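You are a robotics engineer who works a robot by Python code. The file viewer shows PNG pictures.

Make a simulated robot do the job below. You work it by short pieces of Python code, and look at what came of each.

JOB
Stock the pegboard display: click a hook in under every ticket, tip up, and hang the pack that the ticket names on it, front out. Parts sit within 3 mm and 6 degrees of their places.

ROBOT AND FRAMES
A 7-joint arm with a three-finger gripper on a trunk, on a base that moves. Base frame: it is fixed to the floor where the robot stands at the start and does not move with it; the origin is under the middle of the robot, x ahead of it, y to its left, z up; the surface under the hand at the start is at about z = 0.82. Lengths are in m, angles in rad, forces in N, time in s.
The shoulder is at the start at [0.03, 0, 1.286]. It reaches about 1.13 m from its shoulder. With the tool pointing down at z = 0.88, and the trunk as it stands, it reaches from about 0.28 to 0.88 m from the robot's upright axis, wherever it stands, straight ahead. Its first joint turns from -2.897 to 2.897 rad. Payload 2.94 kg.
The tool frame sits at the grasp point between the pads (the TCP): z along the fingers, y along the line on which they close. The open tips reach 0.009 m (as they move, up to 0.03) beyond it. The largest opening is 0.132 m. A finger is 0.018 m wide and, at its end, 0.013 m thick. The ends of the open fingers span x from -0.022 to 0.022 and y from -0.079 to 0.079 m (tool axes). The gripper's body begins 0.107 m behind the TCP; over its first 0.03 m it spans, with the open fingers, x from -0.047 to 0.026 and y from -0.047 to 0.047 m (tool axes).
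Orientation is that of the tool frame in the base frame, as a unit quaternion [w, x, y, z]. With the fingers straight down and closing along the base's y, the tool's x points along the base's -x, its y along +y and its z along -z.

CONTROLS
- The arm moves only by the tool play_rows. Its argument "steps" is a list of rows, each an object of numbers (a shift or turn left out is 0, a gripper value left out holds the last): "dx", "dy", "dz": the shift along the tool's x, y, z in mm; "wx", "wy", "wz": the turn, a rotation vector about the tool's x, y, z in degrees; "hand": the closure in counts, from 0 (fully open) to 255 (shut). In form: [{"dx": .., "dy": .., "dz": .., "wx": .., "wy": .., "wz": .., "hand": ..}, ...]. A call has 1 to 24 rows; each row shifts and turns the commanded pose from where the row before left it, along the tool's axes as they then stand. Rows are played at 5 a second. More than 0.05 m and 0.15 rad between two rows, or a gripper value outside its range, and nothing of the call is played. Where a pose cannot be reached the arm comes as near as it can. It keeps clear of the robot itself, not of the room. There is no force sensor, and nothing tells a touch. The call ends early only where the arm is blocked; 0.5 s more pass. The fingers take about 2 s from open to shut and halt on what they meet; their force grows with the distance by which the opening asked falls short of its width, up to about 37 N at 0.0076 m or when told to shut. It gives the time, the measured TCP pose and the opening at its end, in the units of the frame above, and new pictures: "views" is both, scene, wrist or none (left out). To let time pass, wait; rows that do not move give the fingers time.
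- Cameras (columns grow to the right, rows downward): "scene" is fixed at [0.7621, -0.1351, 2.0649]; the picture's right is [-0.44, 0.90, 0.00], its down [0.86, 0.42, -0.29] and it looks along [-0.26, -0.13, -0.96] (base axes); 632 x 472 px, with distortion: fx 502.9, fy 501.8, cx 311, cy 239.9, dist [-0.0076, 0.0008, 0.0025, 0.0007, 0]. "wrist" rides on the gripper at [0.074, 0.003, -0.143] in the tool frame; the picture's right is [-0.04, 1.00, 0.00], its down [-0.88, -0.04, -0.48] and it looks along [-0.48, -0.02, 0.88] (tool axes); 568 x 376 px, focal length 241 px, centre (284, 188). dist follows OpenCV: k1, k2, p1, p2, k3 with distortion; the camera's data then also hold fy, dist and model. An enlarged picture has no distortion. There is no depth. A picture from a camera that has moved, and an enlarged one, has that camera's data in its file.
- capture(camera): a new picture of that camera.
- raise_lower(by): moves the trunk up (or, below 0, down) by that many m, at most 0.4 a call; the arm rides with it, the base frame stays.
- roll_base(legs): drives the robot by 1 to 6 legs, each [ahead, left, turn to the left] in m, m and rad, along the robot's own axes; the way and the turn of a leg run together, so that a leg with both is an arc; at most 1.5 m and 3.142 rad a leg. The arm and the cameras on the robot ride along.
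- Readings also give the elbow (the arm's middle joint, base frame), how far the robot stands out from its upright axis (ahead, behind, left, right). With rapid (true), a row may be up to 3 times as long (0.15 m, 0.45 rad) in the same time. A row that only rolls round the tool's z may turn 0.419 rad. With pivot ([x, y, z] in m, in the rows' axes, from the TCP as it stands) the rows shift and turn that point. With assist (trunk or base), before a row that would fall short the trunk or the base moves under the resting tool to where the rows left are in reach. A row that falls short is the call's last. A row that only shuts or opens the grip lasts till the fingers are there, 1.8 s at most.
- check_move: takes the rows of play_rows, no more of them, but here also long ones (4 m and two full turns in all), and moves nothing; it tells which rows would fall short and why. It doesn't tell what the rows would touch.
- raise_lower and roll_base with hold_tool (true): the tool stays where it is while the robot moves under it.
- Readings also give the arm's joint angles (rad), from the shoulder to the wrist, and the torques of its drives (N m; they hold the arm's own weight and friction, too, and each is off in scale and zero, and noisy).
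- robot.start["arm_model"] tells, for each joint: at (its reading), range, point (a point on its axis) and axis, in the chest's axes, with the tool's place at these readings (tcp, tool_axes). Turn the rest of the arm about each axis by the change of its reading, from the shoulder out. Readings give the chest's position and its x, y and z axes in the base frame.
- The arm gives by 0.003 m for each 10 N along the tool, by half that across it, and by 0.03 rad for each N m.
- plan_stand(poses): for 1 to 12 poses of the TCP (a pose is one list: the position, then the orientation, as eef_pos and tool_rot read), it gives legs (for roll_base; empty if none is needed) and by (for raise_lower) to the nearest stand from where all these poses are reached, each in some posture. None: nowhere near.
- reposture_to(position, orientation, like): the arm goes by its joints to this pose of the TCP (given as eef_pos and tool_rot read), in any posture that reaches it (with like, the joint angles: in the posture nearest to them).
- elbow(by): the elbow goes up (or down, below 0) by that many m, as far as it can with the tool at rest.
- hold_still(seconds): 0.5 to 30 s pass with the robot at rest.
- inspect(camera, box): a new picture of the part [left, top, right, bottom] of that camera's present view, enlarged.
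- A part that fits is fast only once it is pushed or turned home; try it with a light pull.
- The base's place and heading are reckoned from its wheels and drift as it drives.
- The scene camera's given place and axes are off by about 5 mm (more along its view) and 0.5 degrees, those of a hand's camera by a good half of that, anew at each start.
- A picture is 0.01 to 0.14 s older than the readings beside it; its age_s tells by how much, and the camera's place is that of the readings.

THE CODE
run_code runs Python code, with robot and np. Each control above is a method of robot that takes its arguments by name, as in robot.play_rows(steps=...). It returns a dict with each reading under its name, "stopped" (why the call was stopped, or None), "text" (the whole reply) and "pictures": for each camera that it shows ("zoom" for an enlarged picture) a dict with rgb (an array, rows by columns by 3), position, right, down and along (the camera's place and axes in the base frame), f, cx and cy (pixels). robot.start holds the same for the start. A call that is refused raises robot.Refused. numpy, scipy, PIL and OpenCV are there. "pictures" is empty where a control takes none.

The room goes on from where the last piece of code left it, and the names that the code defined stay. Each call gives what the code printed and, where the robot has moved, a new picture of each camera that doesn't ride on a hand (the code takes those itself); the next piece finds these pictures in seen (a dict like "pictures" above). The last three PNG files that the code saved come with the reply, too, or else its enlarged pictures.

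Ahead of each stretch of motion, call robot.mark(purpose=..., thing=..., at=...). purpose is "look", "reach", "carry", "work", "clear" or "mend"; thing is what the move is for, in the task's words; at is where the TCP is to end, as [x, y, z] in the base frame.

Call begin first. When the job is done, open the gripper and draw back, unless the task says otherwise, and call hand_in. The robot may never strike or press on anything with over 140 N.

Request:
begin()

```text
The code runs in /workdir/runs/start0.
time: 0.0
eef_pos: [0.2911, -0.2864, 1.3566]
tool_rot: [-0.001, 0.0, 1.0, 0.0]
grip_width: 0.1318
joint angles: [0.834, -0.281, 0.291, 1.899, 0.0, 1.232, -0.834]
joint torques: [-0.23, -12.06, -16.97, -12.4, 0.17, -0.11, 0.02]
elbow: [0.0198, 0.0139, 1.7252]
trunk travel left (down, up): [-0.35, 0.19]
robot x, y, heading: [0.0006, -0.0019, 0.005]
stands out: [0.352, 0.27, 0.27, 0.374]
chest position: [0.0011, -0.0005, 1.2857]
chest axes: [[1.0, 0.0, -0.0017], [0.0, 1.0, 0.0004], [0.0017, -0.0004, 1.0]]
at 0 s; pictures: scene
```

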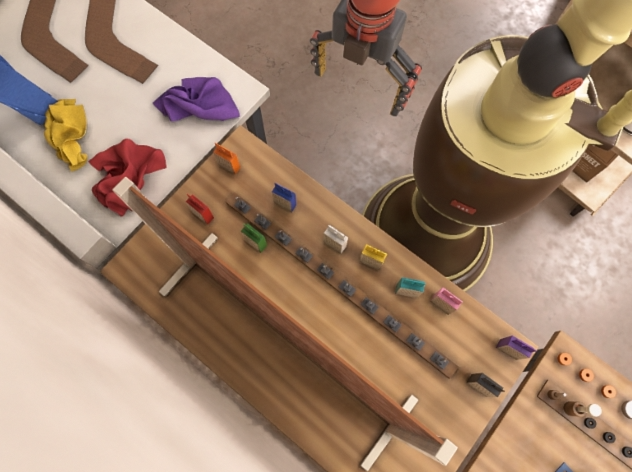

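```python
import numpy as np, cv2
from PIL import Image
print(robot.start.keys())
for k,v in robot.start.items():
    if k!='pictures': print(k, v)
r=robot.capture(camera='wrist')
w=r['pictures']['wrist']; print({k:v for k,v in w.items() if k!='rgb'})
Image.fromarray(w['rgb']).resize((1136,752),Image.LANCZOS).save('w0.png')
r=robot.inspect(camera='scene', box=[170,130,330,290])
Image.fromarray(r['pictures']['zoom']['rgb']).save('z0.png')
print({k:v for k,v in r['pictures']['zoom'].items() if k!='rgb'}, r['pictures']['zoom']['rgb'].shape)
r=robot.inspect(camera='scene', box=[300,210,550,420])
Image.fromarray(r['pictures']['zoom']['rgb']).save('z1.png')
```

```text
dict_keys(['stopped', 'text', 'time', 'eef_pos', 'tool_rot', 'grip_width', 'joint angles', 'joint torques', 'elbow', 'trunk travel left (down, up)', 'robot x, y, heading', 'stands out', 'chest position', 'chest axes', 'pictures', 'arm_model'])
stopped None
text time: 0.0
eef_pos: [0.2911, -0.2864, 1.3566]
tool_rot: [-0.001, 0.0, 1.0, 0.0]
grip_width: 0.1318
joint angles: [0.834, -0.281, 0.291, 1.899, 0.0, 1.232, -0.834]
joint torques: [-0.23, -12.06, -16.97, -12.4, 0.17, -0.11, 0.02]
elbow: [0.0198, 0.0139, 1.7252]
trunk travel left (down, up): [-0.35, 0.19]
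robot x, y, heading: [0.0006, -0.0019, 0.005]
stands out: [0.352, 0.27, 0.27, 0.374]
chest position: [0.0011, -0.0005, 1.2857]
chest axes: [[1.0, 0.0, -0.0017], [0.0, 1.0, 0.0004], [0.0017, -0.0004, 1.0]]
time 0.0
eef_pos [0.2911, -0.2864, 1.3566]
tool_rot [-0.001, 0.0, 1.0, 0.0]
grip_width 0.1318
joint angles [0.834, -0.281, 0.291, 1.899, 0.0, 1.232, -0.834]
joint torques [-0.23, -12.06, -16.97, -12.4, 0.17, -0.11, 0.02]
elbow [0.0198, 0.0139, 1.7252]
trunk travel left (down, up) [-0.35, 0.19]
robot x, y, heading [0.0006, -0.0019, 0.005]
stands out [0.352, 0.27, 0.27, 0.374]
chest position [0.0011, -0.0005, 1.2857]
chest axes [[1.0, 0.0, -0.0017], [0.0, 1.0, 0.0004], [0.0017, -0.0004, 1.0]]
arm_model {'at': [0.83409, -0.28082, 0.29095, 1.89909, 0.00052, 1.23185, -0.83444], 'range': [[-2.86234, 2.86234], [-1.46608, 2.05949], [-0.45379, 1.65806], [0.03491, 2.56563], [-2.86234, 2.86234], [-2.00713, 2.00713], [-3.00197, 3.00197]], 'point': [[0.0281, 0.0004, -0.1769], [0.0278, 0.0005, 0.0011], [-0.0142, 0.0465, 0.2159], [0.0149, 0.0141, 0.4391], [0.1079, -0.0884, 0.4347], [0.2859, -0.2846, 0.3418], [0.2861, -0.2846, 0.2718]], 'axis': [[0.0017, -0.0004, -1.0], [0.7407, 0.6718, 0.001], [0.7407, 0.6718, 0.001], [0.7407, 0.6718, 0.001], [0.6342, -0.6989, -0.3307], [0.7409, 0.6717, 0.0015], [0.0024, -0.0004, -1.0]], 'slides': [False, False, False, False, False, False, False], 'tcp': [0.2865, -0.2847, 0.0738], 'tool_axes': [[-1.0, 0.0, -0.0024], [0.0, 1.0, -0.0004], [0.0024, -0.0004, -1.0]]}
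{'position': array([ 0.2188, -0.2832,  1.4989]), 'right': array([ 0.0454,  0.999 , -0.0016]), 'down': array([ 0.8793, -0.0393,  0.4746]), 'along': array([ 0.4741, -0.0229, -0.8802]), 'f': 241.1, 'cx': 284.0, 'cy': 188.0, 'age_s': 0.124}
{'position': array([ 0.7621, -0.1351,  2.0649]), 'right': array([-0.4431,  0.8965,  0.    ]), 'down': array([ 0.8588,  0.4245, -0.2869]), 'along': array([-0.2572, -0.1271, -0.9579]), 'f': 1478.3, 'cx': 495.7, 'cy': 324.9, 'age_s': 0.126} (472, 632, 3)
at 0 s; pictures: w0.png, z0.png, z1.png
```

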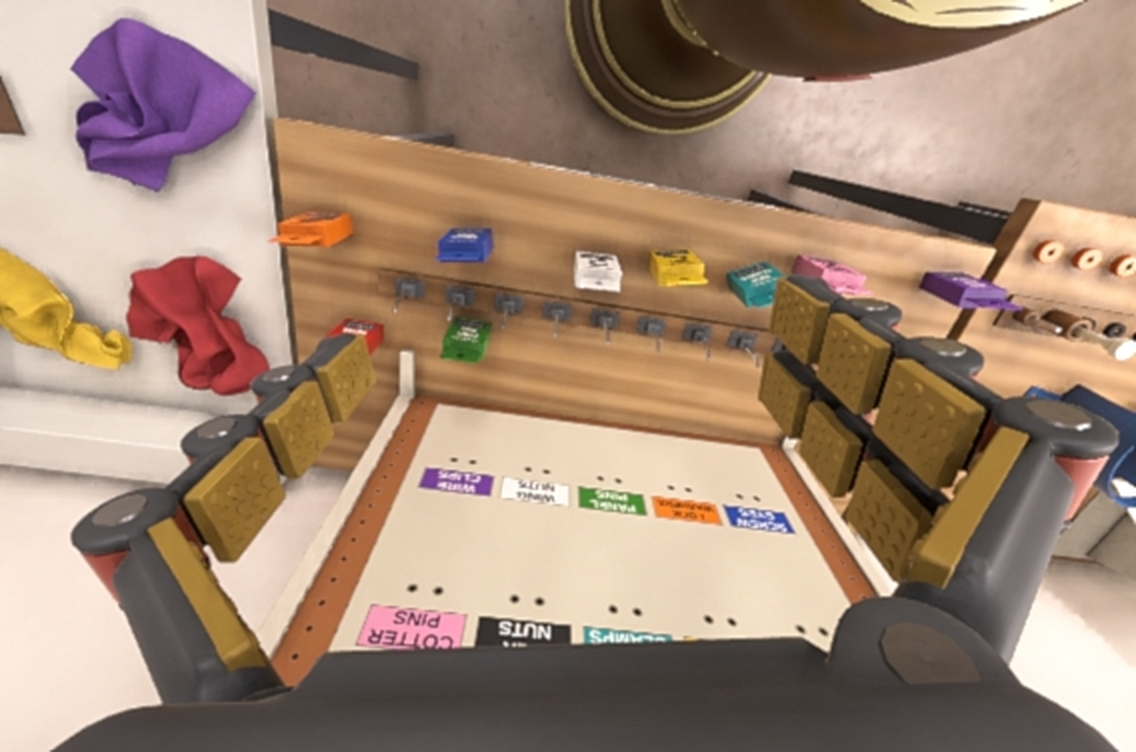

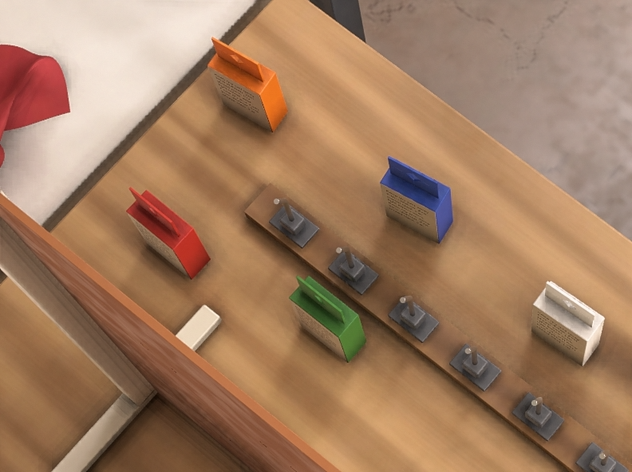

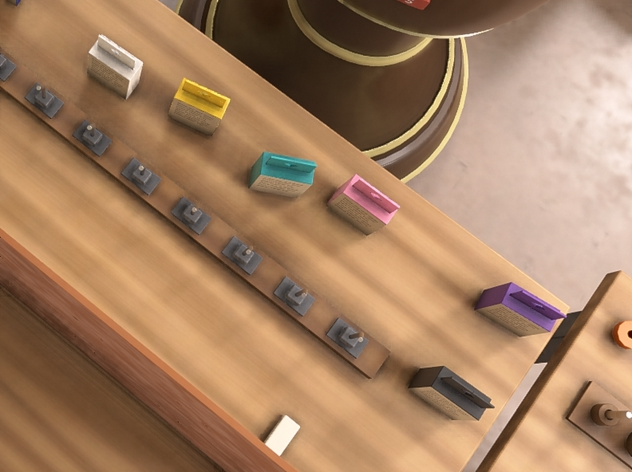

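```python
def zoom(cam,box,name=None,rot=False):
    r=robot.inspect(camera=cam, box=list(box))
    p=r['pictures']['zoom']
    if name:
        im=Image.fromarray(p['rgb'])
        if rot: im=im.rotate(180)
        im=im.resize((im.width*2,im.height*2),Image.LANCZOS)
        im.save(name)
    return p
S0=robot.start['pictures']['scene']; print({k:v for k,v in S0.items() if k!='rgb'})
W0=w
za=zoom('scene',[220,185,320,260],'a.png')
zb=zoom('wrist',[180,110,300,190],'b.png',True)
zc=zoom('wrist',[170,195,430,345],'c.png',True)
```

```text
{'position': array([ 0.7621, -0.1351,  2.0649]), 'right': array([-0.4431,  0.8965,  0.    ]), 'down': array([ 0.8588,  0.4245, -0.2869]), 'along': array([-0.2572, -0.1271, -0.9579]), 'f': 502.9, 'cx': 311.0, 'cy': 239.9, 'fy': 501.8, 'dist': array([-0.0076,  0.0008,  0.0025,  0.0007,  0.    ]), 'model': 'radial', 'age_s': 0.126}
at 0 s; pictures: a.png, b.png, c.png
```

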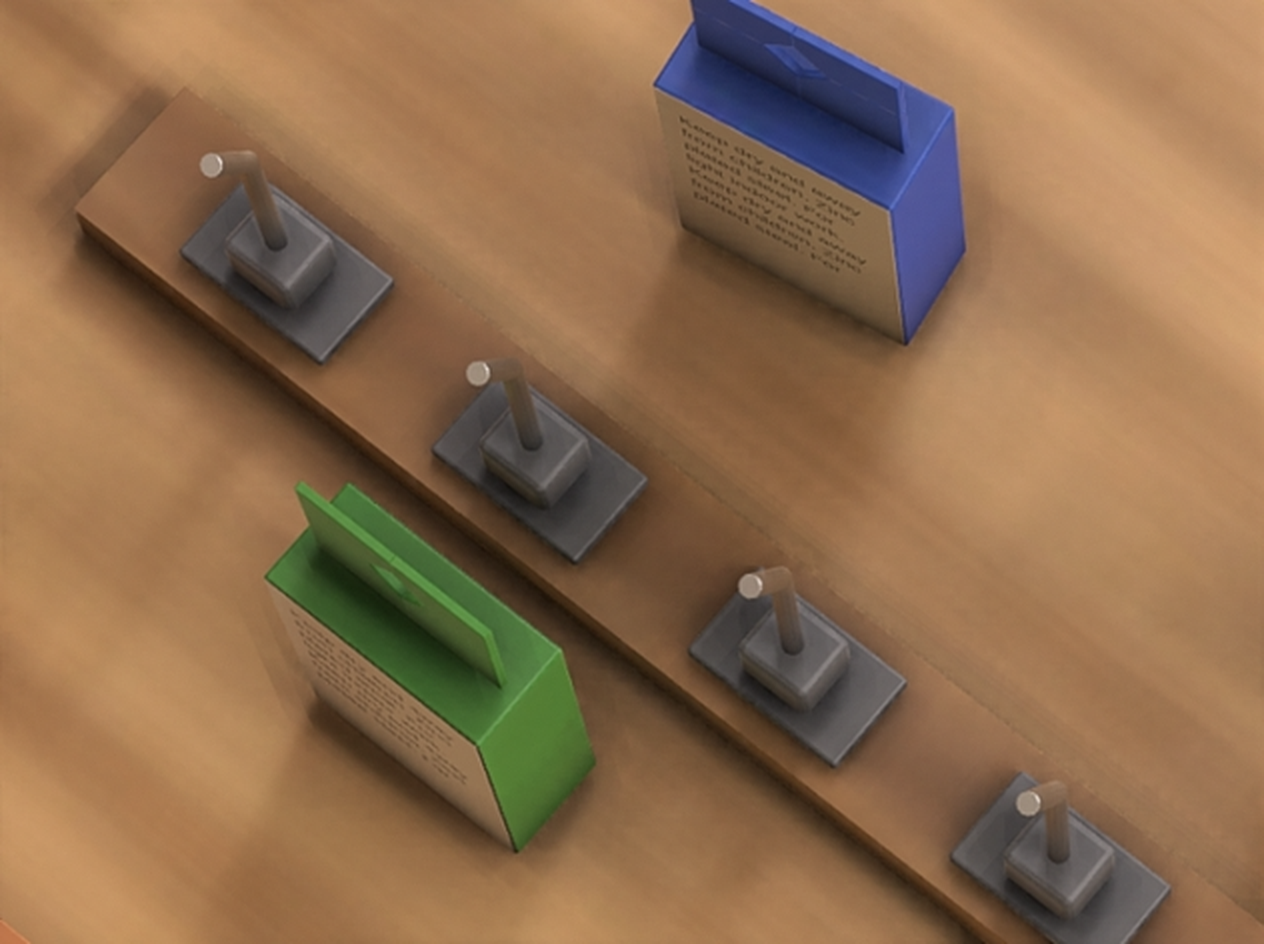

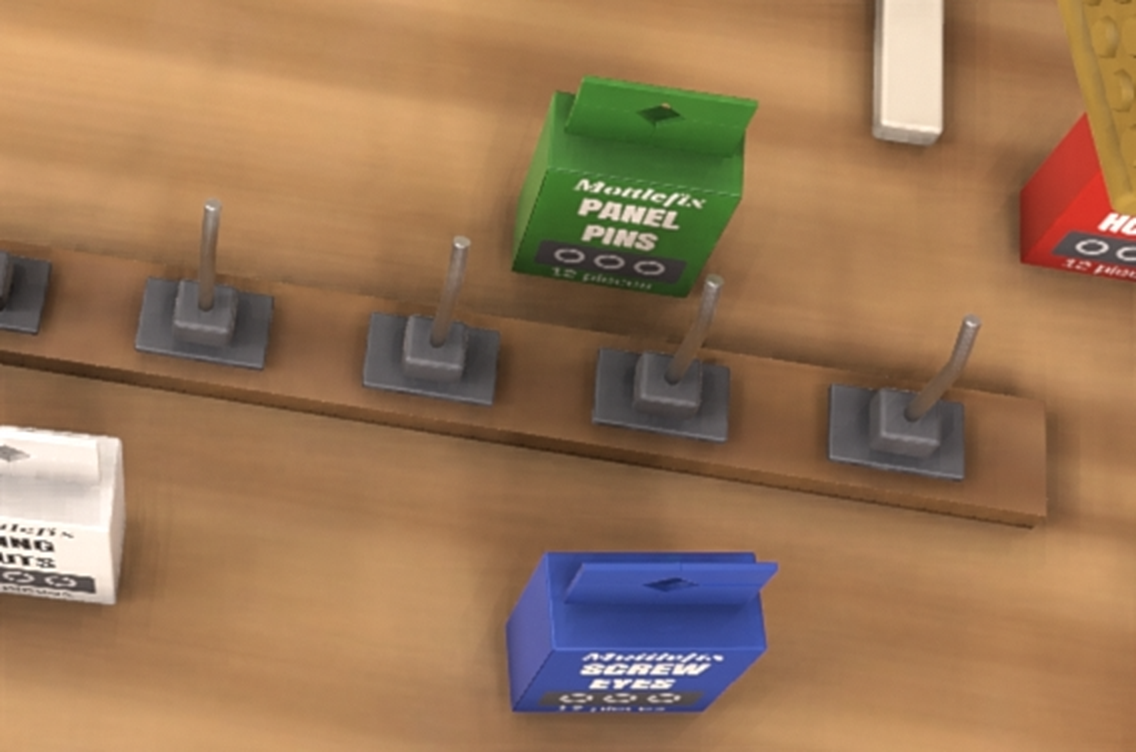

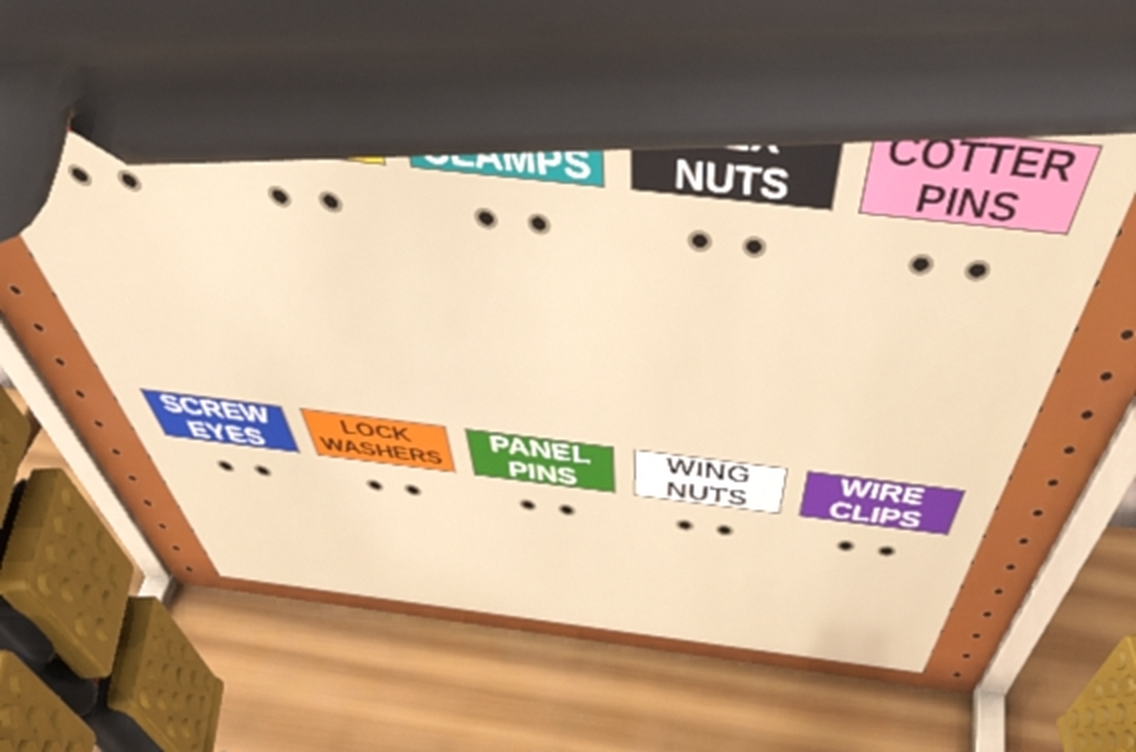

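```python
import time, pickle
from scipy.spatial.transform import Rotation as Rot
from scipy.optimize import least_squares
np.set_printoptions(precision=4, suppress=True, linewidth=160)
def q2R(q): return Rot.from_quat([q[1],q[2],q[3],q[0]]).as_matrix()
def R2q(R):
    q=Rot.from_matrix(R).as_quat(); return [q[3],q[0],q[1],q[2]]
def camR(p): 
    M=np.stack([p['right'],p['down'],p['along']],1); U,_,Vt=np.linalg.svd(M); return U@Vt
def ray(p,u,v):
    if 'dist' in p:
        K=np.array([[p['f'],0,p['cx']],[0,p['fy'],p['cy']],[0,0,1]])
        x,y=cv2.undistortPoints(np.array([[[u,v]]],float),K,np.array(p['dist']))[0,0]
    else: x,y=(u-p['cx'])/p['f'],(v-p['cy'])/p['f']
    d=camR(p)@np.array([x,y,1]); return np.array(p['position']),d/np.linalg.norm(d)
def hitz(p,u,v,z):
    o,d=ray(p,u,v); return o+d*(z-o[2])/d[2]
def tri(rays):
    A=np.zeros((3,3));b=np.zeros(3)
    for o,d in rays:
        M=np.eye(3)-np.outer(d,d);A+=M;b+=M@o
    X=np.linalg.solve(A,b)
    return X,[round(float(np.linalg.norm(np.cross(X-o,d)))*1000,1) for o,d in rays]
def proj(p,X):
    c=(np.atleast_2d(X)-p['position'])@camR(p)
    return np.stack([p['cx']+p['f']*c[:,0]/c[:,2],p['cy']+p.get('fy',p['f'])*c[:,1]/c[:,2]],1)
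for z in (za,zb,zc): print({k:v for k,v in z.items() if k!='rgb'}, z['rgb'].shape)
# hook tips in a.png (2x) and b.png (2x, rotated)
def A2(u,v): return ray(za,(u+.5)/2-.5,(v+.5)/2-.5)
def B2(u,v): return ray(zb,567-((u+.5)/2-.5),375-((v+.5)/2-.5))
for a,b in [((211,164),(972,322)),((478,373),(714,282)),((750,586),(461,243)),((1028,803),(212,205))]:
    print('tip',tri([A2(*a),B2(*b)]))
for n,a,b in [('rodbase',(276,241),(913,416)),('pl1',(179,252),(964,402)),('pl2',(322,359),(830,384)),('pl3',(394,284),(828,461)),('strip',(77,210),(1045,400)),('strip2',(185,88),(1046,517)),
   ('green tab',(298,484),(758,101)),('green box',(348,484),(743,195)),('blue box',(953,108),(537,649)),('blue box2',(654,82),(755,553))]:
    print(n,tri([A2(*a),B2(*b)]))
zd=zoom('wrist',[270,105,420,200],'a.png',True)
ze=zoom('wrist',[390,110,520,190],'b.png',True)
zf=zoom('wrist',[120,90,250,200],'c.png',True)
```

```text
{'position': array([ 0.7621, -0.1351,  2.0649]), 'right': array([-0.4431,  0.8965,  0.    ]), 'down': array([ 0.8588,  0.4245, -0.2869]), 'along': array([-0.2572, -0.1271, -0.9579]), 'f': 3153.5, 'cx': 573.6, 'cy': 345.8, 'age_s': 0.126} (472, 632, 3)
{'position': array([ 0.2188, -0.2832,  1.4989]), 'right': array([ 0.0454,  0.999 , -0.0016]), 'down': array([ 0.8793, -0.0393,  0.4746]), 'along': array([ 0.4741, -0.0229, -0.8802]), 'f': 1133.3, 'cx': 490.8, 'cy': 366.6, 'age_s': 0.124} (376, 568, 3)
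{'position': array([ 0.2188, -0.2832,  1.4989]), 'right': array([ 0.0454,  0.999 , -0.0016]), 'down': array([ 0.8793, -0.0393,  0.4746]), 'along': array([ 0.4741, -0.0229, -0.8802]), 'f': 526.8, 'cx': 249.0, 'cy': 8.9, 'age_s': 0.124} (376, 568, 3)
tip (array([ 0.4329, -0.5122,  0.9041]), [9.1, 9.1])
tip (array([ 0.4484, -0.4443,  0.9013]), [8.3, 8.3])
tip (array([ 0.464 , -0.3759,  0.8989]), [7.3, 7.3])
tip (array([ 0.4794, -0.307 ,  0.8973]), [6.2, 6.2])
rodbase (array([ 0.4253, -0.5113,  0.845 ]), [9.7, 9.7])
pl1 (array([ 0.4329, -0.532 ,  0.833 ]), [9.8, 9.8])
pl2 (array([ 0.4408, -0.4937,  0.8312]), [9.0, 9.0])
pl3 (array([ 0.4181, -0.4898,  0.8263]), [9.3, 9.3])
strip (array([ 0.4332, -0.5568,  0.8313]), [10.4, 10.4])
strip2 (array([ 0.3982, -0.5506,  0.8277]), [10.1, 10.1])
green tab (array([ 0.4907, -0.4573,  0.9295]), [8.4, 8.4])
green box (array([ 0.4778, -0.4588,  0.8936]), [8.8, 8.8])
blue box (array([ 0.3526, -0.3872,  0.8845]), [6.0, 6.0])
blue box2 (array([ 0.3748, -0.4455,  0.8893]), [8.9, 8.9])
at 0 s; pictures: a.png, b.png, c.png
```

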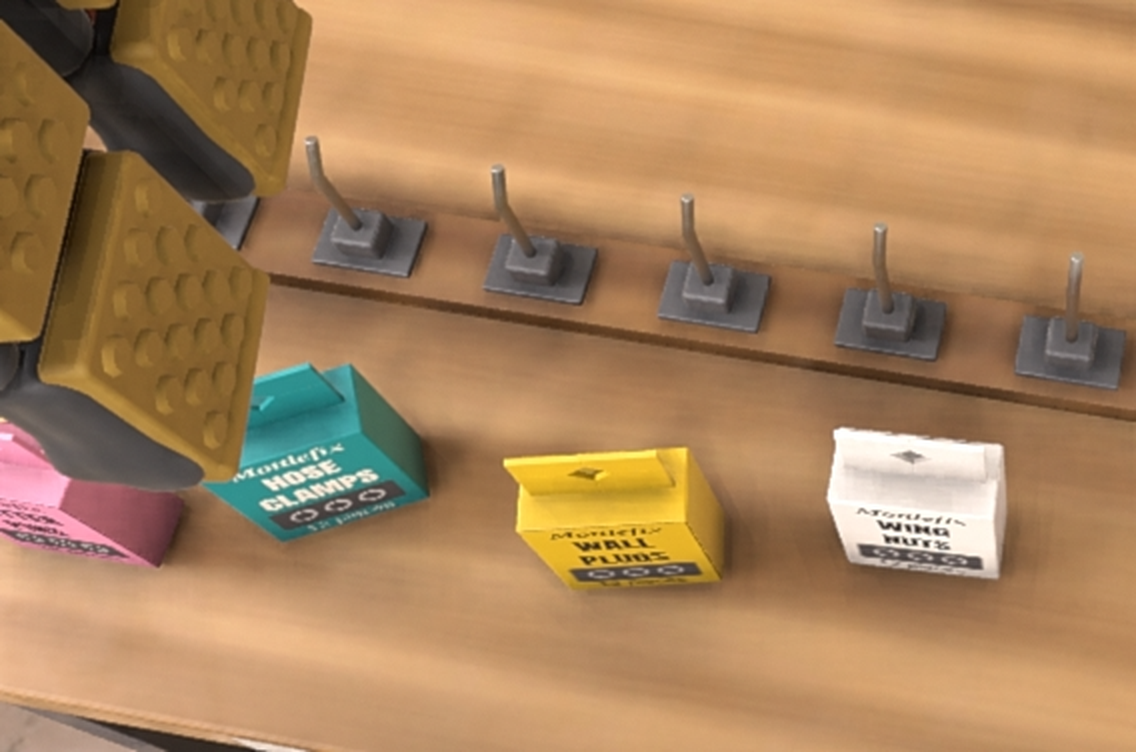

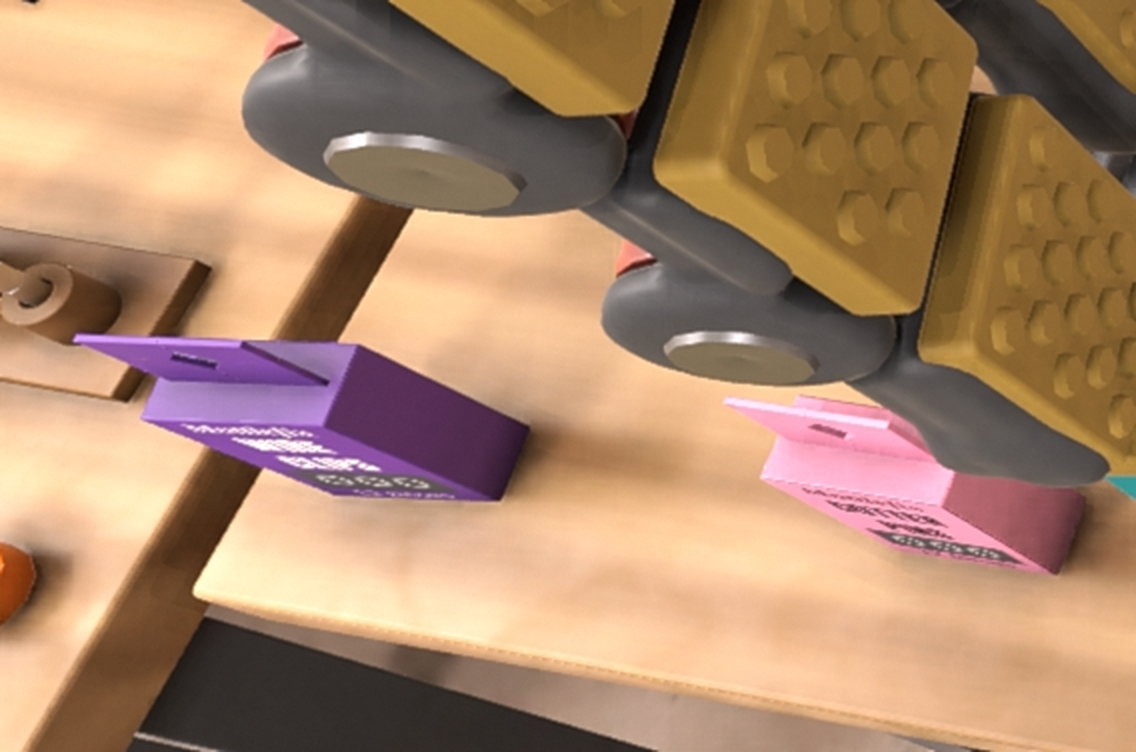

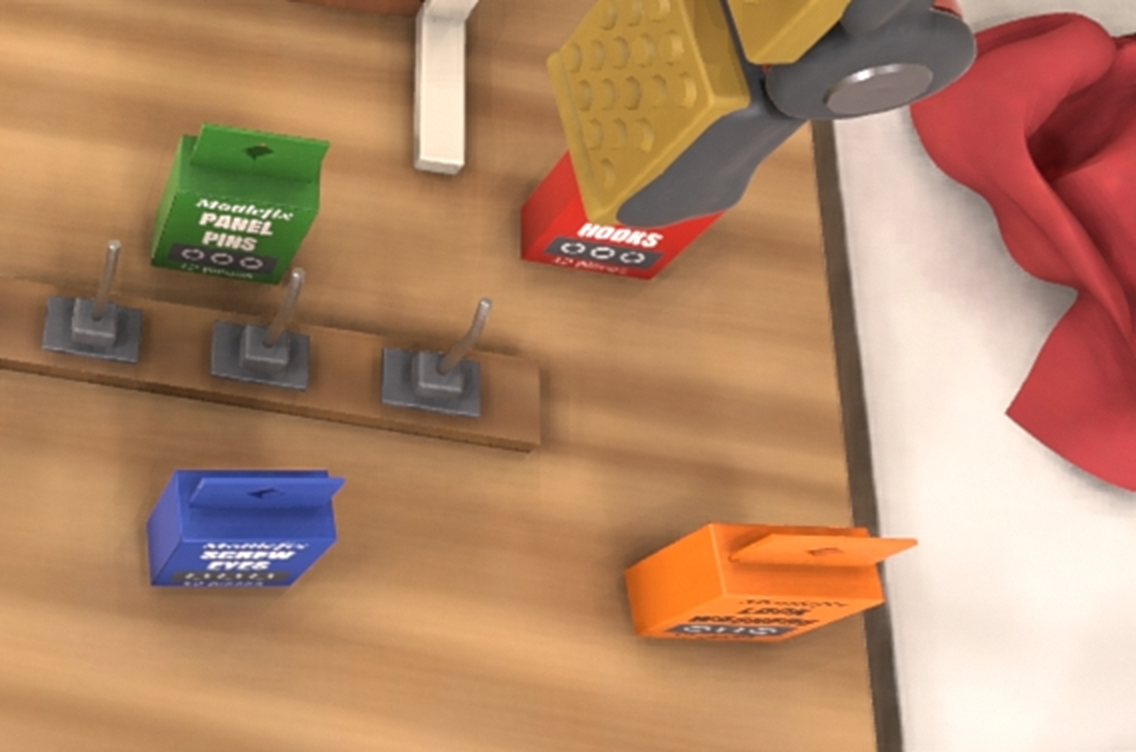

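```python
zg=zoom('scene',[295,0,435,125],'a.png')
zh=zoom('scene',[90,165,250,305],'b.png')
zi=zoom('scene',[345,335,525,472],'c.png')
```

```text
at 0 s; pictures: a.png, b.png, c.png
```

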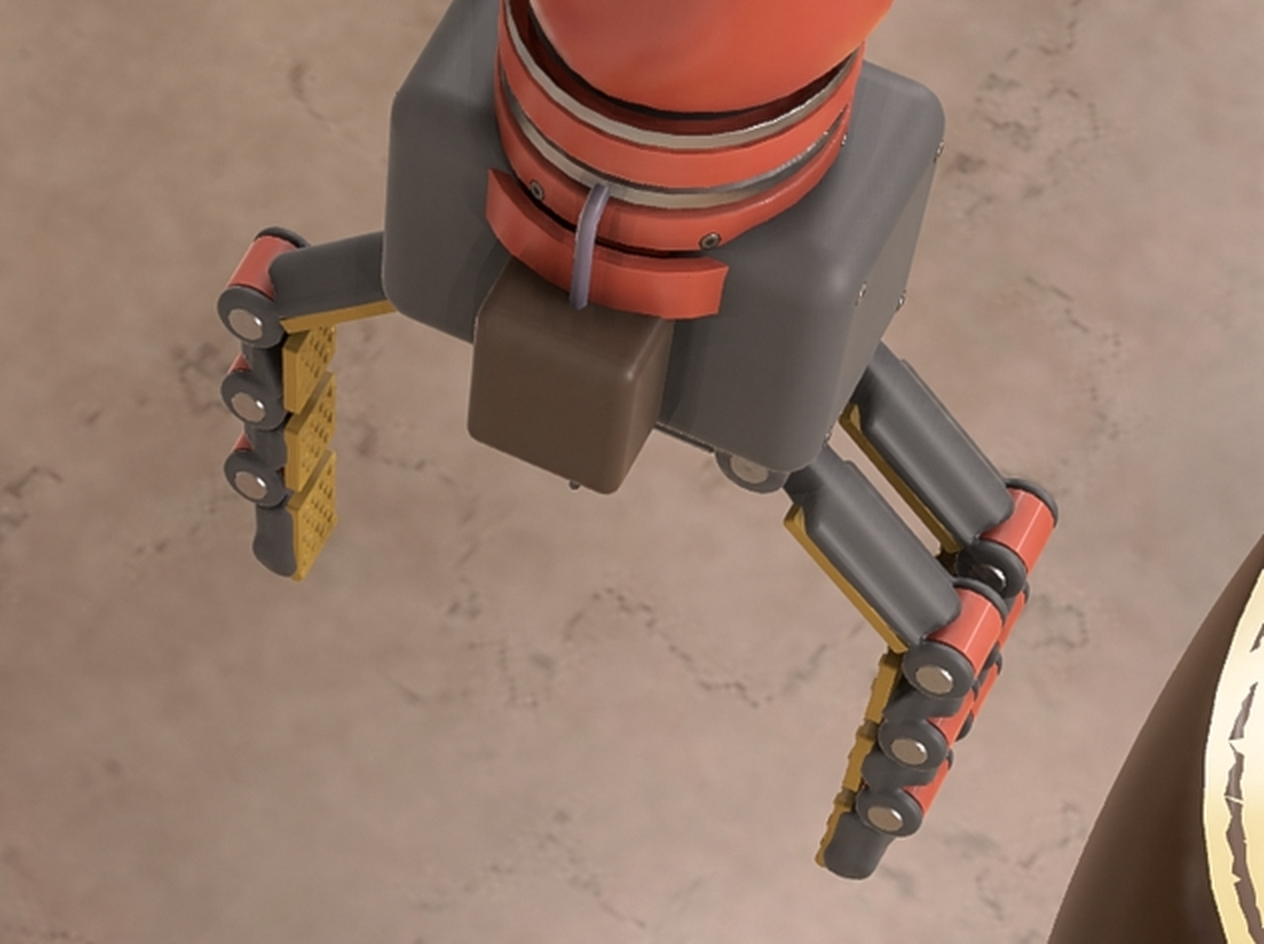

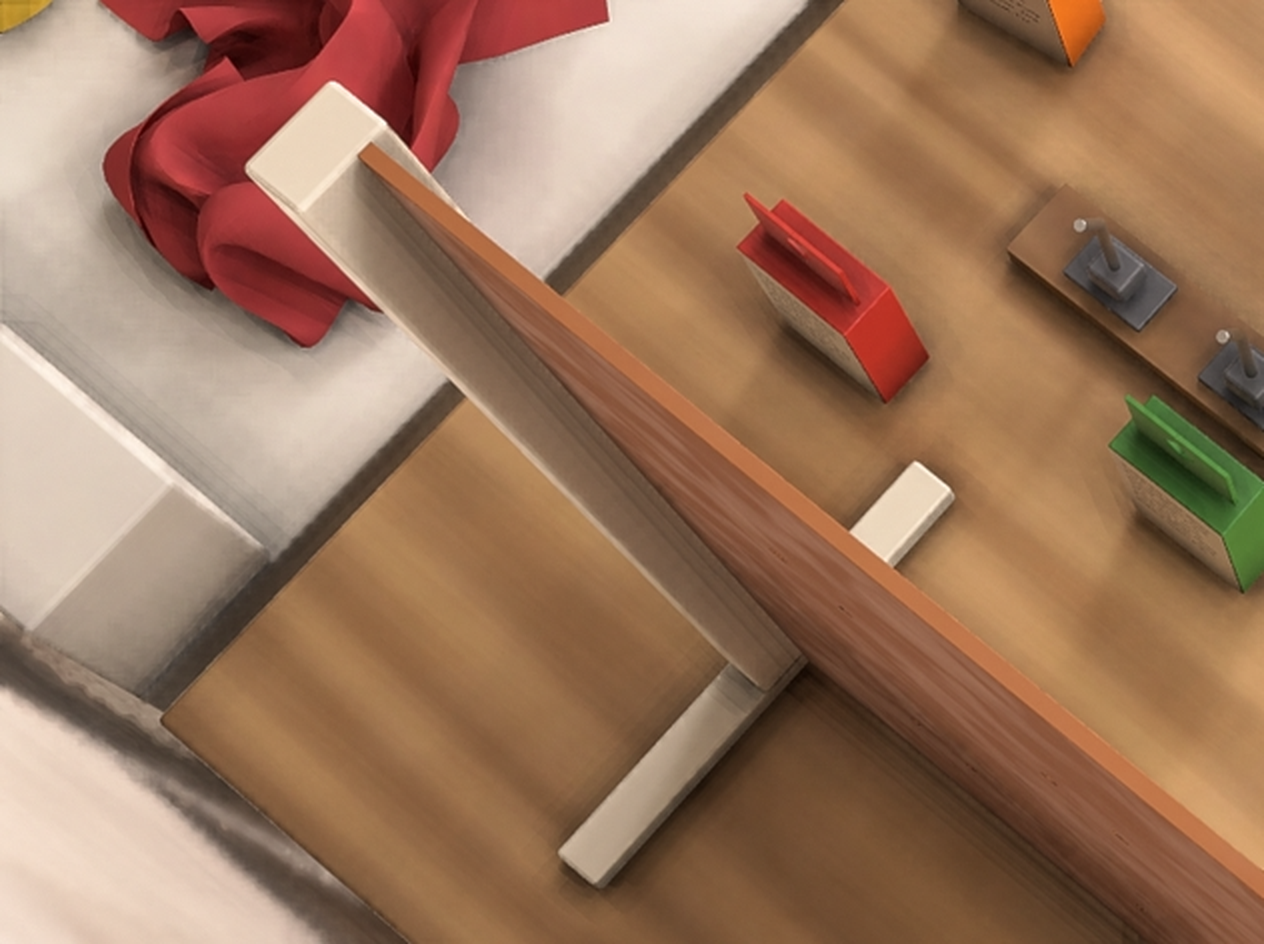

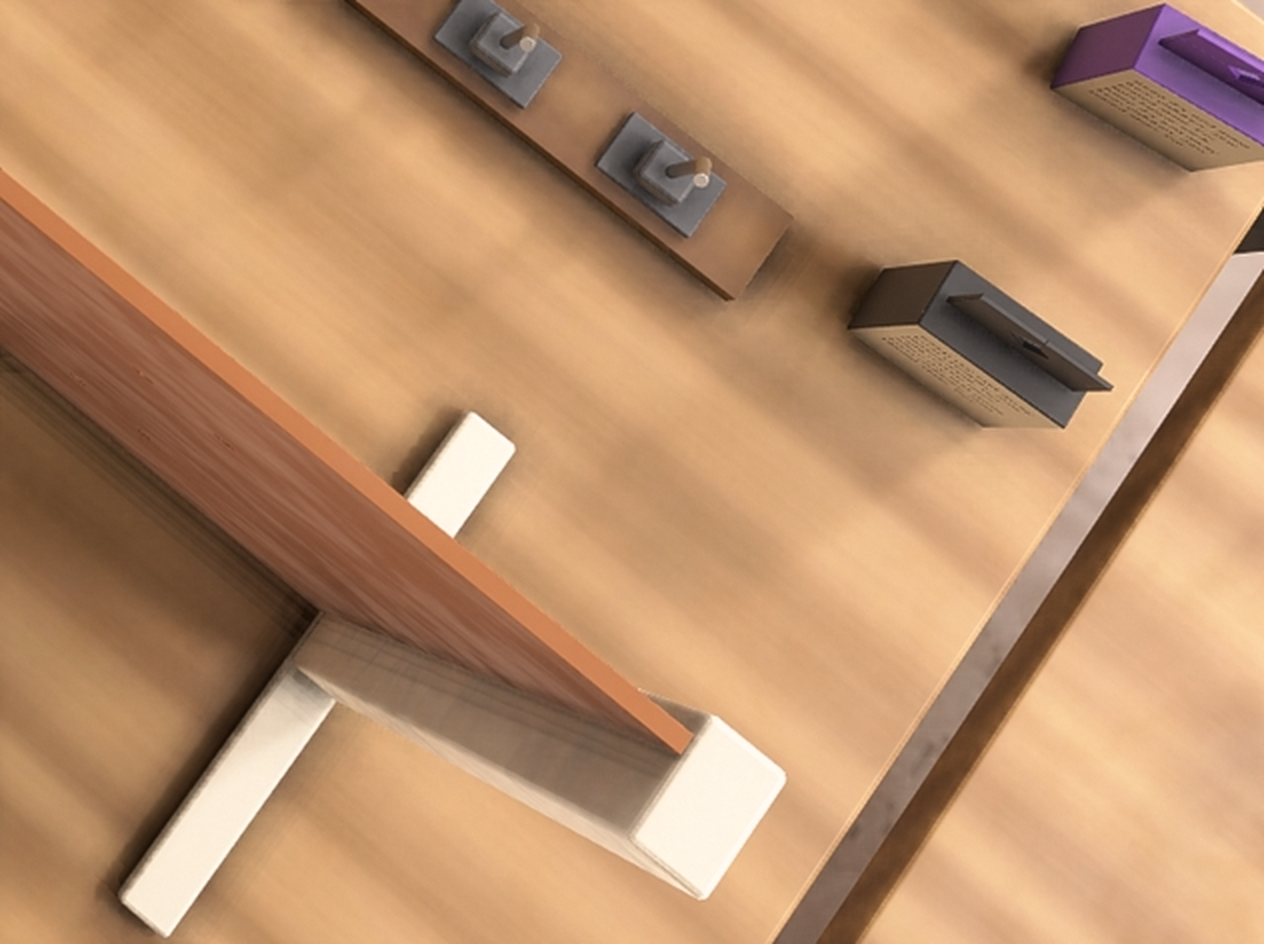

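```python
def R2x(z,u,v,rot=False):
    u,v=(u+.5)/2-.5,(v+.5)/2-.5
    if rot: u,v=z['rgb'].shape[1]-1-u,z['rgb'].shape[0]-1-v
    return ray(z,u,v)
zj=zoom('scene',[300,215,470,345],'a.png')
# board plane from wrist only: bottom edge at table
for uv in [(180,583),(975,689)]:
    o,d=R2x(zc,*uv,True); print('board bottom',o+d*(0.82-o[2])/d[2])
for n,z,uv,zz,rot in [('footR',zf,(438,166),0.83,True),('hook0 plate',zb,(897,431),0.833,True),('hook3',zb,(205,322),.833,True),('hook7',zd,(369,242),.833,True)]:
    o,d=R2x(z,*uv,rot); print(n,o+d*(zz-o[2])/d[2])
for n,z,uv,zz in [('footR',zh,(936,477),0.83),('footL',zi,(493,427),0.83),('hook0',za,(286,268),.833),('hook9',zi,(661,174),.833),('bk',zh,(806,662),.82),('bk',zi,(322,612),.82)]:
    o,d=R2x(z,*uv); print(n,o+d*(zz-o[2])/d[2])
```

```text
board bottom [0.7352 0.0543 0.82  ]
board bottom [ 0.6103 -0.5559  0.82  ]
footR [ 0.5246 -0.5444  0.83  ]
hook0 plate [ 0.4246 -0.5201  0.833 ]
hook3 [ 0.4691 -0.3118  0.833 ]
hook7 [ 0.5276 -0.0355  0.833 ]
footR [ 0.5291 -0.5258  0.83  ]
footL [0.6672 0.0892 0.83  ]
hook0 [ 0.4282 -0.5001  0.833 ]
hook9 [0.5644 0.1082 0.833 ]
bk [ 0.6132 -0.537   0.82  ]
bk [0.7471 0.0625 0.82  ]
at 0 s; pictures: a.png
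```

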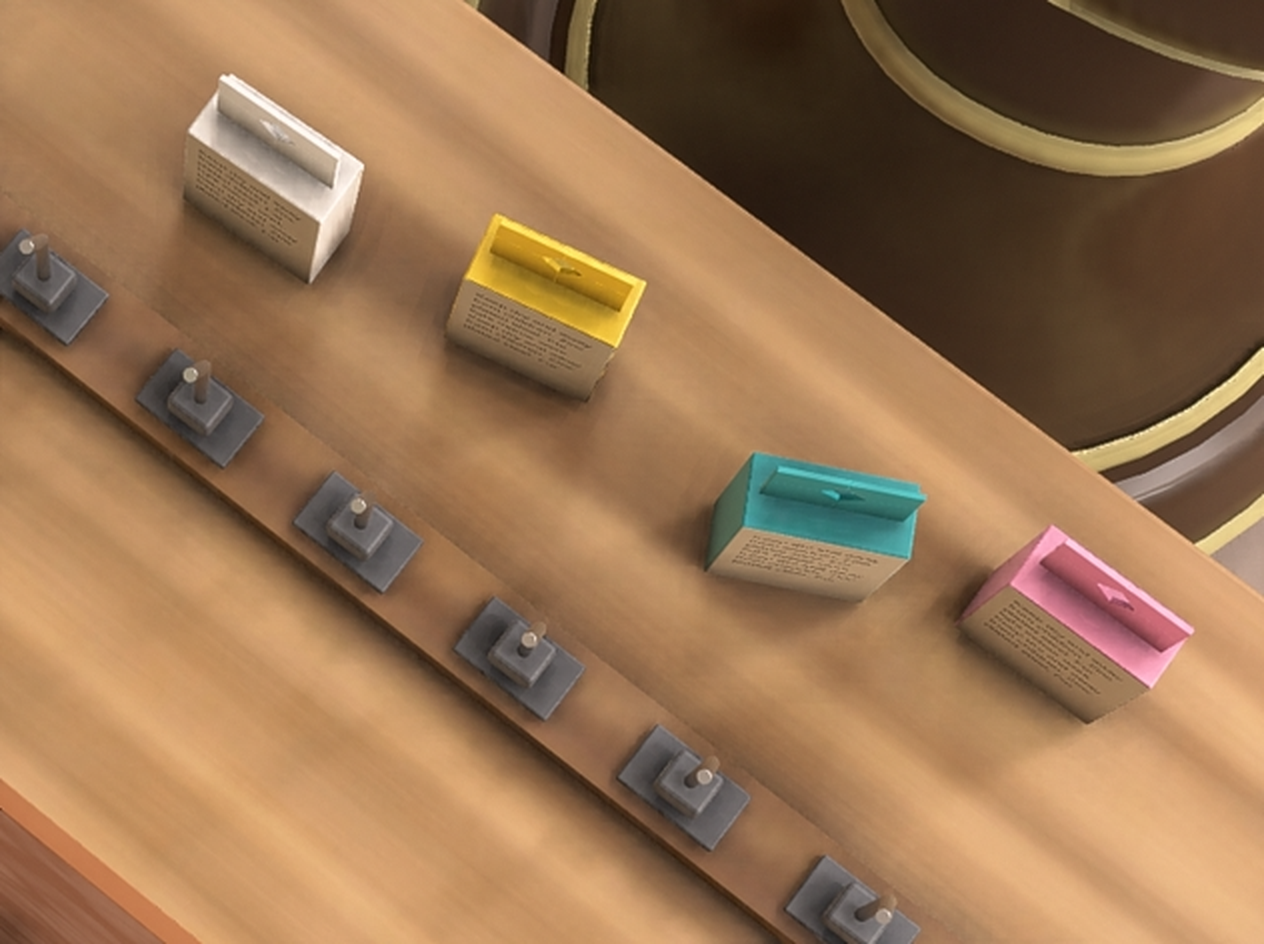

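```python
def camray(z,u,v,rot=False,s=2):
    u,v=(u+.5)/s-.5,(v+.5)/s-.5
    if rot: u,v=z['rgb'].shape[1]-1-u,z['rgb'].shape[0]-1-v
    return np.array([(u-z['cx'])/z['f'],(v-z['cy'])/z['f']])
obs=[]
def add(cam,z,name,u,v,rot=False,w=1.): obs.append((cam,name,camray(z,u,v,rot),z['f']*w))
for i,uv in enumerate([(211,164),(478,373),(750,586),(1028,803)]): add('s',za,('tip',i),*uv,w=.3)
for i,uv in enumerate([(27,246),(191,375),(359,506),(529,640),(705,776),(883,915)]): add('s',zj,('tip',i+3),*uv,w=.5)
add('s',zi,('tip',9),702,180,w=.5)
for i,uv in enumerate([(972,322),(714,282),(461,243),(212,205)]): add('w',zb,('tip',i),*uv,True)
for i,uv in enumerate([(1076,258),(881,228),(687,199),(498,170),(311,141)]): add('w',zd,('tip',i+3),*uv,True)
# plate corners (sn,sl)
for i,c,uv in [(0,(1,-1),(179,252)),(0,(1,1),(322,359)),(0,(-1,1),(394,284)),(2,(1,-1),(690,650)),(2,(1,1),(835,764)),(2,(-1,1),(906,682))]: add('s',za,('pl',i,c),*uv,w=.3)
for i,c,uv in [(9,(1,-1),(597,162)),(9,(1,1),(690,236)),(9,(-1,-1),(635,113))]: add('s',zi,('pl',i,c),*uv,w=.5)
for i,c,uv in [(0,(1,-1),(964,402)),(0,(1,1),(830,384)),(0,(-1,1),(828,459)),(0,(-1,-1),(964,476)),(3,(1,-1),(274,296)),(3,(1,1),(146,278)),(3,(-1,1),(136,347)),(3,(-1,-1),(266,365))]: add('w',zb,('pl',i,c),*uv,True)
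for i,c,uv in [(7,(1,-1),(427,221)),(7,(-1,1),(312,260)),(7,(-1,-1),(408,274))]: add('w',zd,('pl',i,c),*uv,True)
# holes: column j from right (0) to left (4); row 0 lower, 1 upper
for j,(a,b) in enumerate([((886,551),(845,546)),((724,530),(685,525)),((567,510),(528,505)),((413,490),(375,485)),((263,470),(226,465))]):
    add('w',zc,('h',0,j,-1),*a,True); add('w',zc,('h',0,j,1),*b,True)
for j,(a,b) in enumerate([((977,270),(920,264)),((754,246),(700,240)),((539,223),(486,218)),((330,201),(280,196)),((129,180),(79,175))]):
    add('w',zc,('h',1,j,-1),*a,True); add('w',zc,('h',1,j,1),*b,True)
add('w',zc,('bot',0),180,583,True);add('w',zc,('bot',1),975,689,True)
add('s',zh,('top',0),372,143,w=.5);add('s',zi,('top',1),693,735,w=.5)
add('s',zh,('foot',0),936,477,w=.5);add('w',zf,('foot',0),440,163,True)
names='x0 y0 th hs zp pw ph tn tz bn l0 cs hp z0 z1 bl0 bl1 ztop fn fl zt'.split()
p0=np.array([.425,-.515,-.21,.07,.833,.02,.013,.01,.9,.19,.1,.1,.0127,1.0,1.15,0,.62,1.3,.1,0,.82]+[0]*12)
def model(p,name):
    P=dict(zip(names,p)); n=np.array([np.cos(P['th']),np.sin(P['th']),0]); l=np.array([-n[1],n[0],0]); O=np.array([P['x0'],P['y0'],0]); Z=np.array([0,0,1.])
    k=name[0]
    if k=='tip': c=(P['tn'],name[1]*P['hs'],P['tz'])
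    if k=='pl': c=(name[2][0]*P['ph'],name[1]*P['hs']+name[2][1]*P['pw'],P['zp'])
    if k=='h': c=(P['bn'],P['l0']+name[2]*P['cs']+name[3]*P['hp'],P['z%d'%name[1]])
    if k=='bot': c=(P['bn'],P['bl%d'%name[1]] if False else P['bl%d'%(1-name[1])],P['zt'])
    if k=='top': c=(P['bn'],P['bl%d'%name[1]],P['ztop'])
    if k=='foot': c=(P['fn'],P['fl'],P['zt']+.01)
    return O+c[0]*n+c[1]*l+c[2]*Z
def res(p):
    r=[];e=p[len(names):]
    cams={'s':(S0['position']+e[:3],camR(S0)@Rot.from_rotvec(e[3:6]).as_matrix()),'w':(W0['position']+e[6:9],camR(W0)@Rot.from_rotvec(e[9:]).as_matrix())}
    for cam,name,xy,f in obs:
        o,R=cams[cam]; c=(model(p,name)-o)@R; r+=list((c[:2]/c[2]-xy)*f)
    r+=list(e[:3]/.005)+list(e[3:6]/.008)+list(e[6:9]/.003)+list(e[9:]/.005)+[(p[20]-.82)/.004,(p[4]-p[20]-.014)/.004]
    return np.array(r)
sol=least_squares(res,p0,x_scale=0.01); print(dict(zip(names,sol.x.round(4))),sol.x[len(names):]); print(np.abs(sol.fun).max(),np.std(sol.fun))
print(np.sqrt(np.diag(np.linalg.inv(sol.jac.T@sol.jac))).round(4))
P0=dict(zip(names,sol.x)); E0=sol.x[len(names):]
```

```text
{'x0': np.float64(0.4191), 'y0': np.float64(-0.5097), 'th': np.float64(-0.214), 'hs': np.float64(0.0695), 'zp': np.float64(0.8404), 'pw': np.float64(0.0197), 'ph': np.float64(0.0114), 'tn': np.float64(0.0076), 'tz': np.float64(0.9117), 'bn': np.float64(0.1856), 'l0': np.float64(0.1103), 'cs': np.float64(0.1014), 'hp': np.float64(0.0127), 'z0': np.float64(0.9689), 'z1': np.float64(1.1726), 'bl0': np.float64(0.0033), 'bl1': np.float64(0.6207), 'ztop': np.float64(1.3146), 'fn': np.float64(0.1041), 'fl': np.float64(-0.0047), 'zt': np.float64(0.8226)} [-0.0021 -0.0024  0.0072  0.0075 -0.0015 -0.0071  0.0007  0.0009 -0.0041  0.0034  0.0056  0.0051]
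1.5688314305436113 0.4271413540581209
[0.0035 0.0031 0.0041 0.0004 0.0039 0.0002 0.0002 0.0004 0.0035 0.0014 0.0009 0.0006 0.0003 0.0032 0.0026 0.0015 0.0031 0.004  0.0011 0.001  0.0035 0.004
 0.0036 0.0041 0.0032 0.0025 0.0042 0.0028 0.0027 0.0024 0.0033 0.0022 0.0036]
at 0 s; pictures: none, as the robot has not moved
```

```python
AM=robot.start['arm_model']; 
Q0=np.array(AM['at']); PT=np.array(AM['point']); AX=np.array(AM['axis']); AX/=np.linalg.norm(AX,axis=1)[:,None]; RNG=np.array(AM['range'])
TCP0=np.array(AM['tcp']); TA0=np.array(AM['tool_axes']).T
U,_,Vt=np.linalg.svd(TA0); TA0=U@Vt
ST={'r':robot.start}
def chest(): 
    r=ST['r']; return np.array(r['chest position']),np.array(r['chest axes']).T
def fk(q,all_=False,dz=0):
    R=np.eye(3);t=np.zeros(3);pts=[]
    for i in range(7):
        pts.append(R@PT[i]+t)
        Ri=Rot.from_rotvec(AX[i]*(q[i]-Q0[i])).as_matrix()
        t=t+R@(PT[i]-Ri@PT[i]); R=R@Ri
    c,C=chest(); c=c+[0,0,dz]
    p=c+C@(R@TCP0+t); Rt=C@R@TA0
    return (p,Rt,[c+C@x for x in pts]) if all_ else (p,Rt)
def ik(p,R,q0,dz=0,w=.01):
    def f(q):
        a,B=fk(q,dz=dz); return np.r_[a-p,.3*Rot.from_matrix(B@R.T).as_rotvec(),w*.1*(q-q0)]
    s=least_squares(f,np.clip(q0,RNG[:,0]+1e-3,RNG[:,1]-1e-3),bounds=(RNG[:,0],RNG[:,1])); return s.x,np.linalg.norm(s.fun[:6])
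D={'O':np.array([P0['x0'],P0['y0'],0.]),'th':P0['th']}
def DR(): return Rot.from_euler('z',D['th']).as_matrix()
def d2b(c): return D['O']+np.asarray(c)@DR().T
def b2d(p): return (np.asarray(p)-D['O'])@DR()
def toolR(pitch,yaw=0.):
    # pitch: degrees below the horizontal (90 = straight down); camera on the under/robot side; yaw relative to the display
    a=np.radians(pitch); z=np.array([np.cos(a),0,-np.sin(a)]); y=np.array([0,1.,0]); x=np.cross(y,z)
    return DR()@Rot.from_euler('z',yaw,degrees=True).as_matrix()@np.stack([x,y,z],1)
print(toolR(90),b2d(robot.start['eef_pos']),b2d([0.029,0,1.286]))
def fixS(z):
    z=dict(z); R=camR(S0)@Rot.from_rotvec(E0[3:6]).as_matrix(); z['position']=S0['position']+E0[:3]; z['right'],z['down'],z['along']=R.T; return z
def fixW0(z):
    z=dict(z); R=camR(W0)@Rot.from_rotvec(E0[9:]).as_matrix(); z['position']=W0['position']+E0[6:9]; z['right'],z['down'],z['along']=R.T; return z
for n,zs,a,zw,b in [('green tabR',za,(300,485),zb,(757,101)),('green tabL',za,(491,632),zb,(584,78)),('green boxFR',za,(348,485),zb,(743,195)),('green boxFL',za,(561,649),zb,(548,168)),('green botFL',za,(595,762),zb,(513,270)),
  ('white tabR',zj,(222,77),zd,(1000,445)),('white tabL',zj,(339,155),zd,(838,430)),('yellow tabR',zj,(498,217),zd,(657,451)),('yellow tabL',zj,(642,281),zd,(505,461))]:
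    X,e=tri([R2x(fixS(zs),*a),R2x(fixW0(zw),*b,True)]); print(n,b2d(X),e)
for l in (.11,.21,.31,.41,.52):
  for z in (1.173,.969):
    q,e=ik(d2b([.16,l,z]),toolR(0),np.array([.3,.2,.4,1.9,0,-.8,0])); print(l,z,q,round(e,4))
```

```text
[[-0.9772  0.2124  0.    ]
 [ 0.2124  0.9772 -0.    ]
 [-0.      0.     -1.    ]] [-0.1725  0.191   1.3566] [-0.4894  0.4152  1.286 ]
green tabR [0.0516 0.0656 0.9371] [0.2, 0.2]
green tabL [0.051  0.1128 0.9369] [0.3, 0.3]
green boxFR [0.0395 0.0613 0.9021] [0.4, 0.4]
green boxFL [0.0389 0.1162 0.9024] [0.0, 0.0]
green botFL [0.0387 0.116  0.8246] [0.2, 0.2]
white tabR [-0.0714  0.2238  0.9358] [2.7, 2.7]
white tabL [-0.0746  0.2728  0.9379] [0.3, 0.3]
yellow tabR [-0.0905  0.3266  0.9389] [0.5, 0.5]
yellow tabL [-0.102   0.3744  0.9378] [1.0, 1.0]
0.11 1.173 [ 0.8886  0.5178  0.5392  1.782  -0.6974 -1.336   0.1925] 0.0
0.11 0.969 [ 0.8886  0.9613  0.597   1.4868 -0.6769 -1.4956  0.0602] 0.0
0.21 1.173 [ 0.7074  0.4204  0.6217  1.8865 -0.503  -1.3836  0.102 ] 0.0
0.21 0.969 [ 0.7074  0.8877  0.701   1.564  -0.4934 -1.5807 -0.0054] 0.0
0.31 1.173 [ 0.483   0.3545  0.6818  1.9508 -0.2721 -1.422   0.0413] 0.0
0.31 0.969 [ 0.483   0.8421  0.7743  1.6074 -0.2699 -1.6502 -0.022 ] 0.0
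0.41 1.173 [ 0.2276  0.3291  0.706   1.9738 -0.0137 -1.4381  0.0017] 0.0
0.41 0.969 [ 0.2276  0.8259  0.8025  1.6223 -0.0137 -1.6799 -0.0016] 0.0
0.52 1.173 [-0.0541  0.3568  0.6781  1.9534  0.2711 -1.423  -0.041 ] 0.0
0.52 0.969 [-0.0541  0.842   0.7745  1.6075  0.2689 -1.6503  0.0218] 0.0
at 0 s; pictures: none, as the robot has not moved
```

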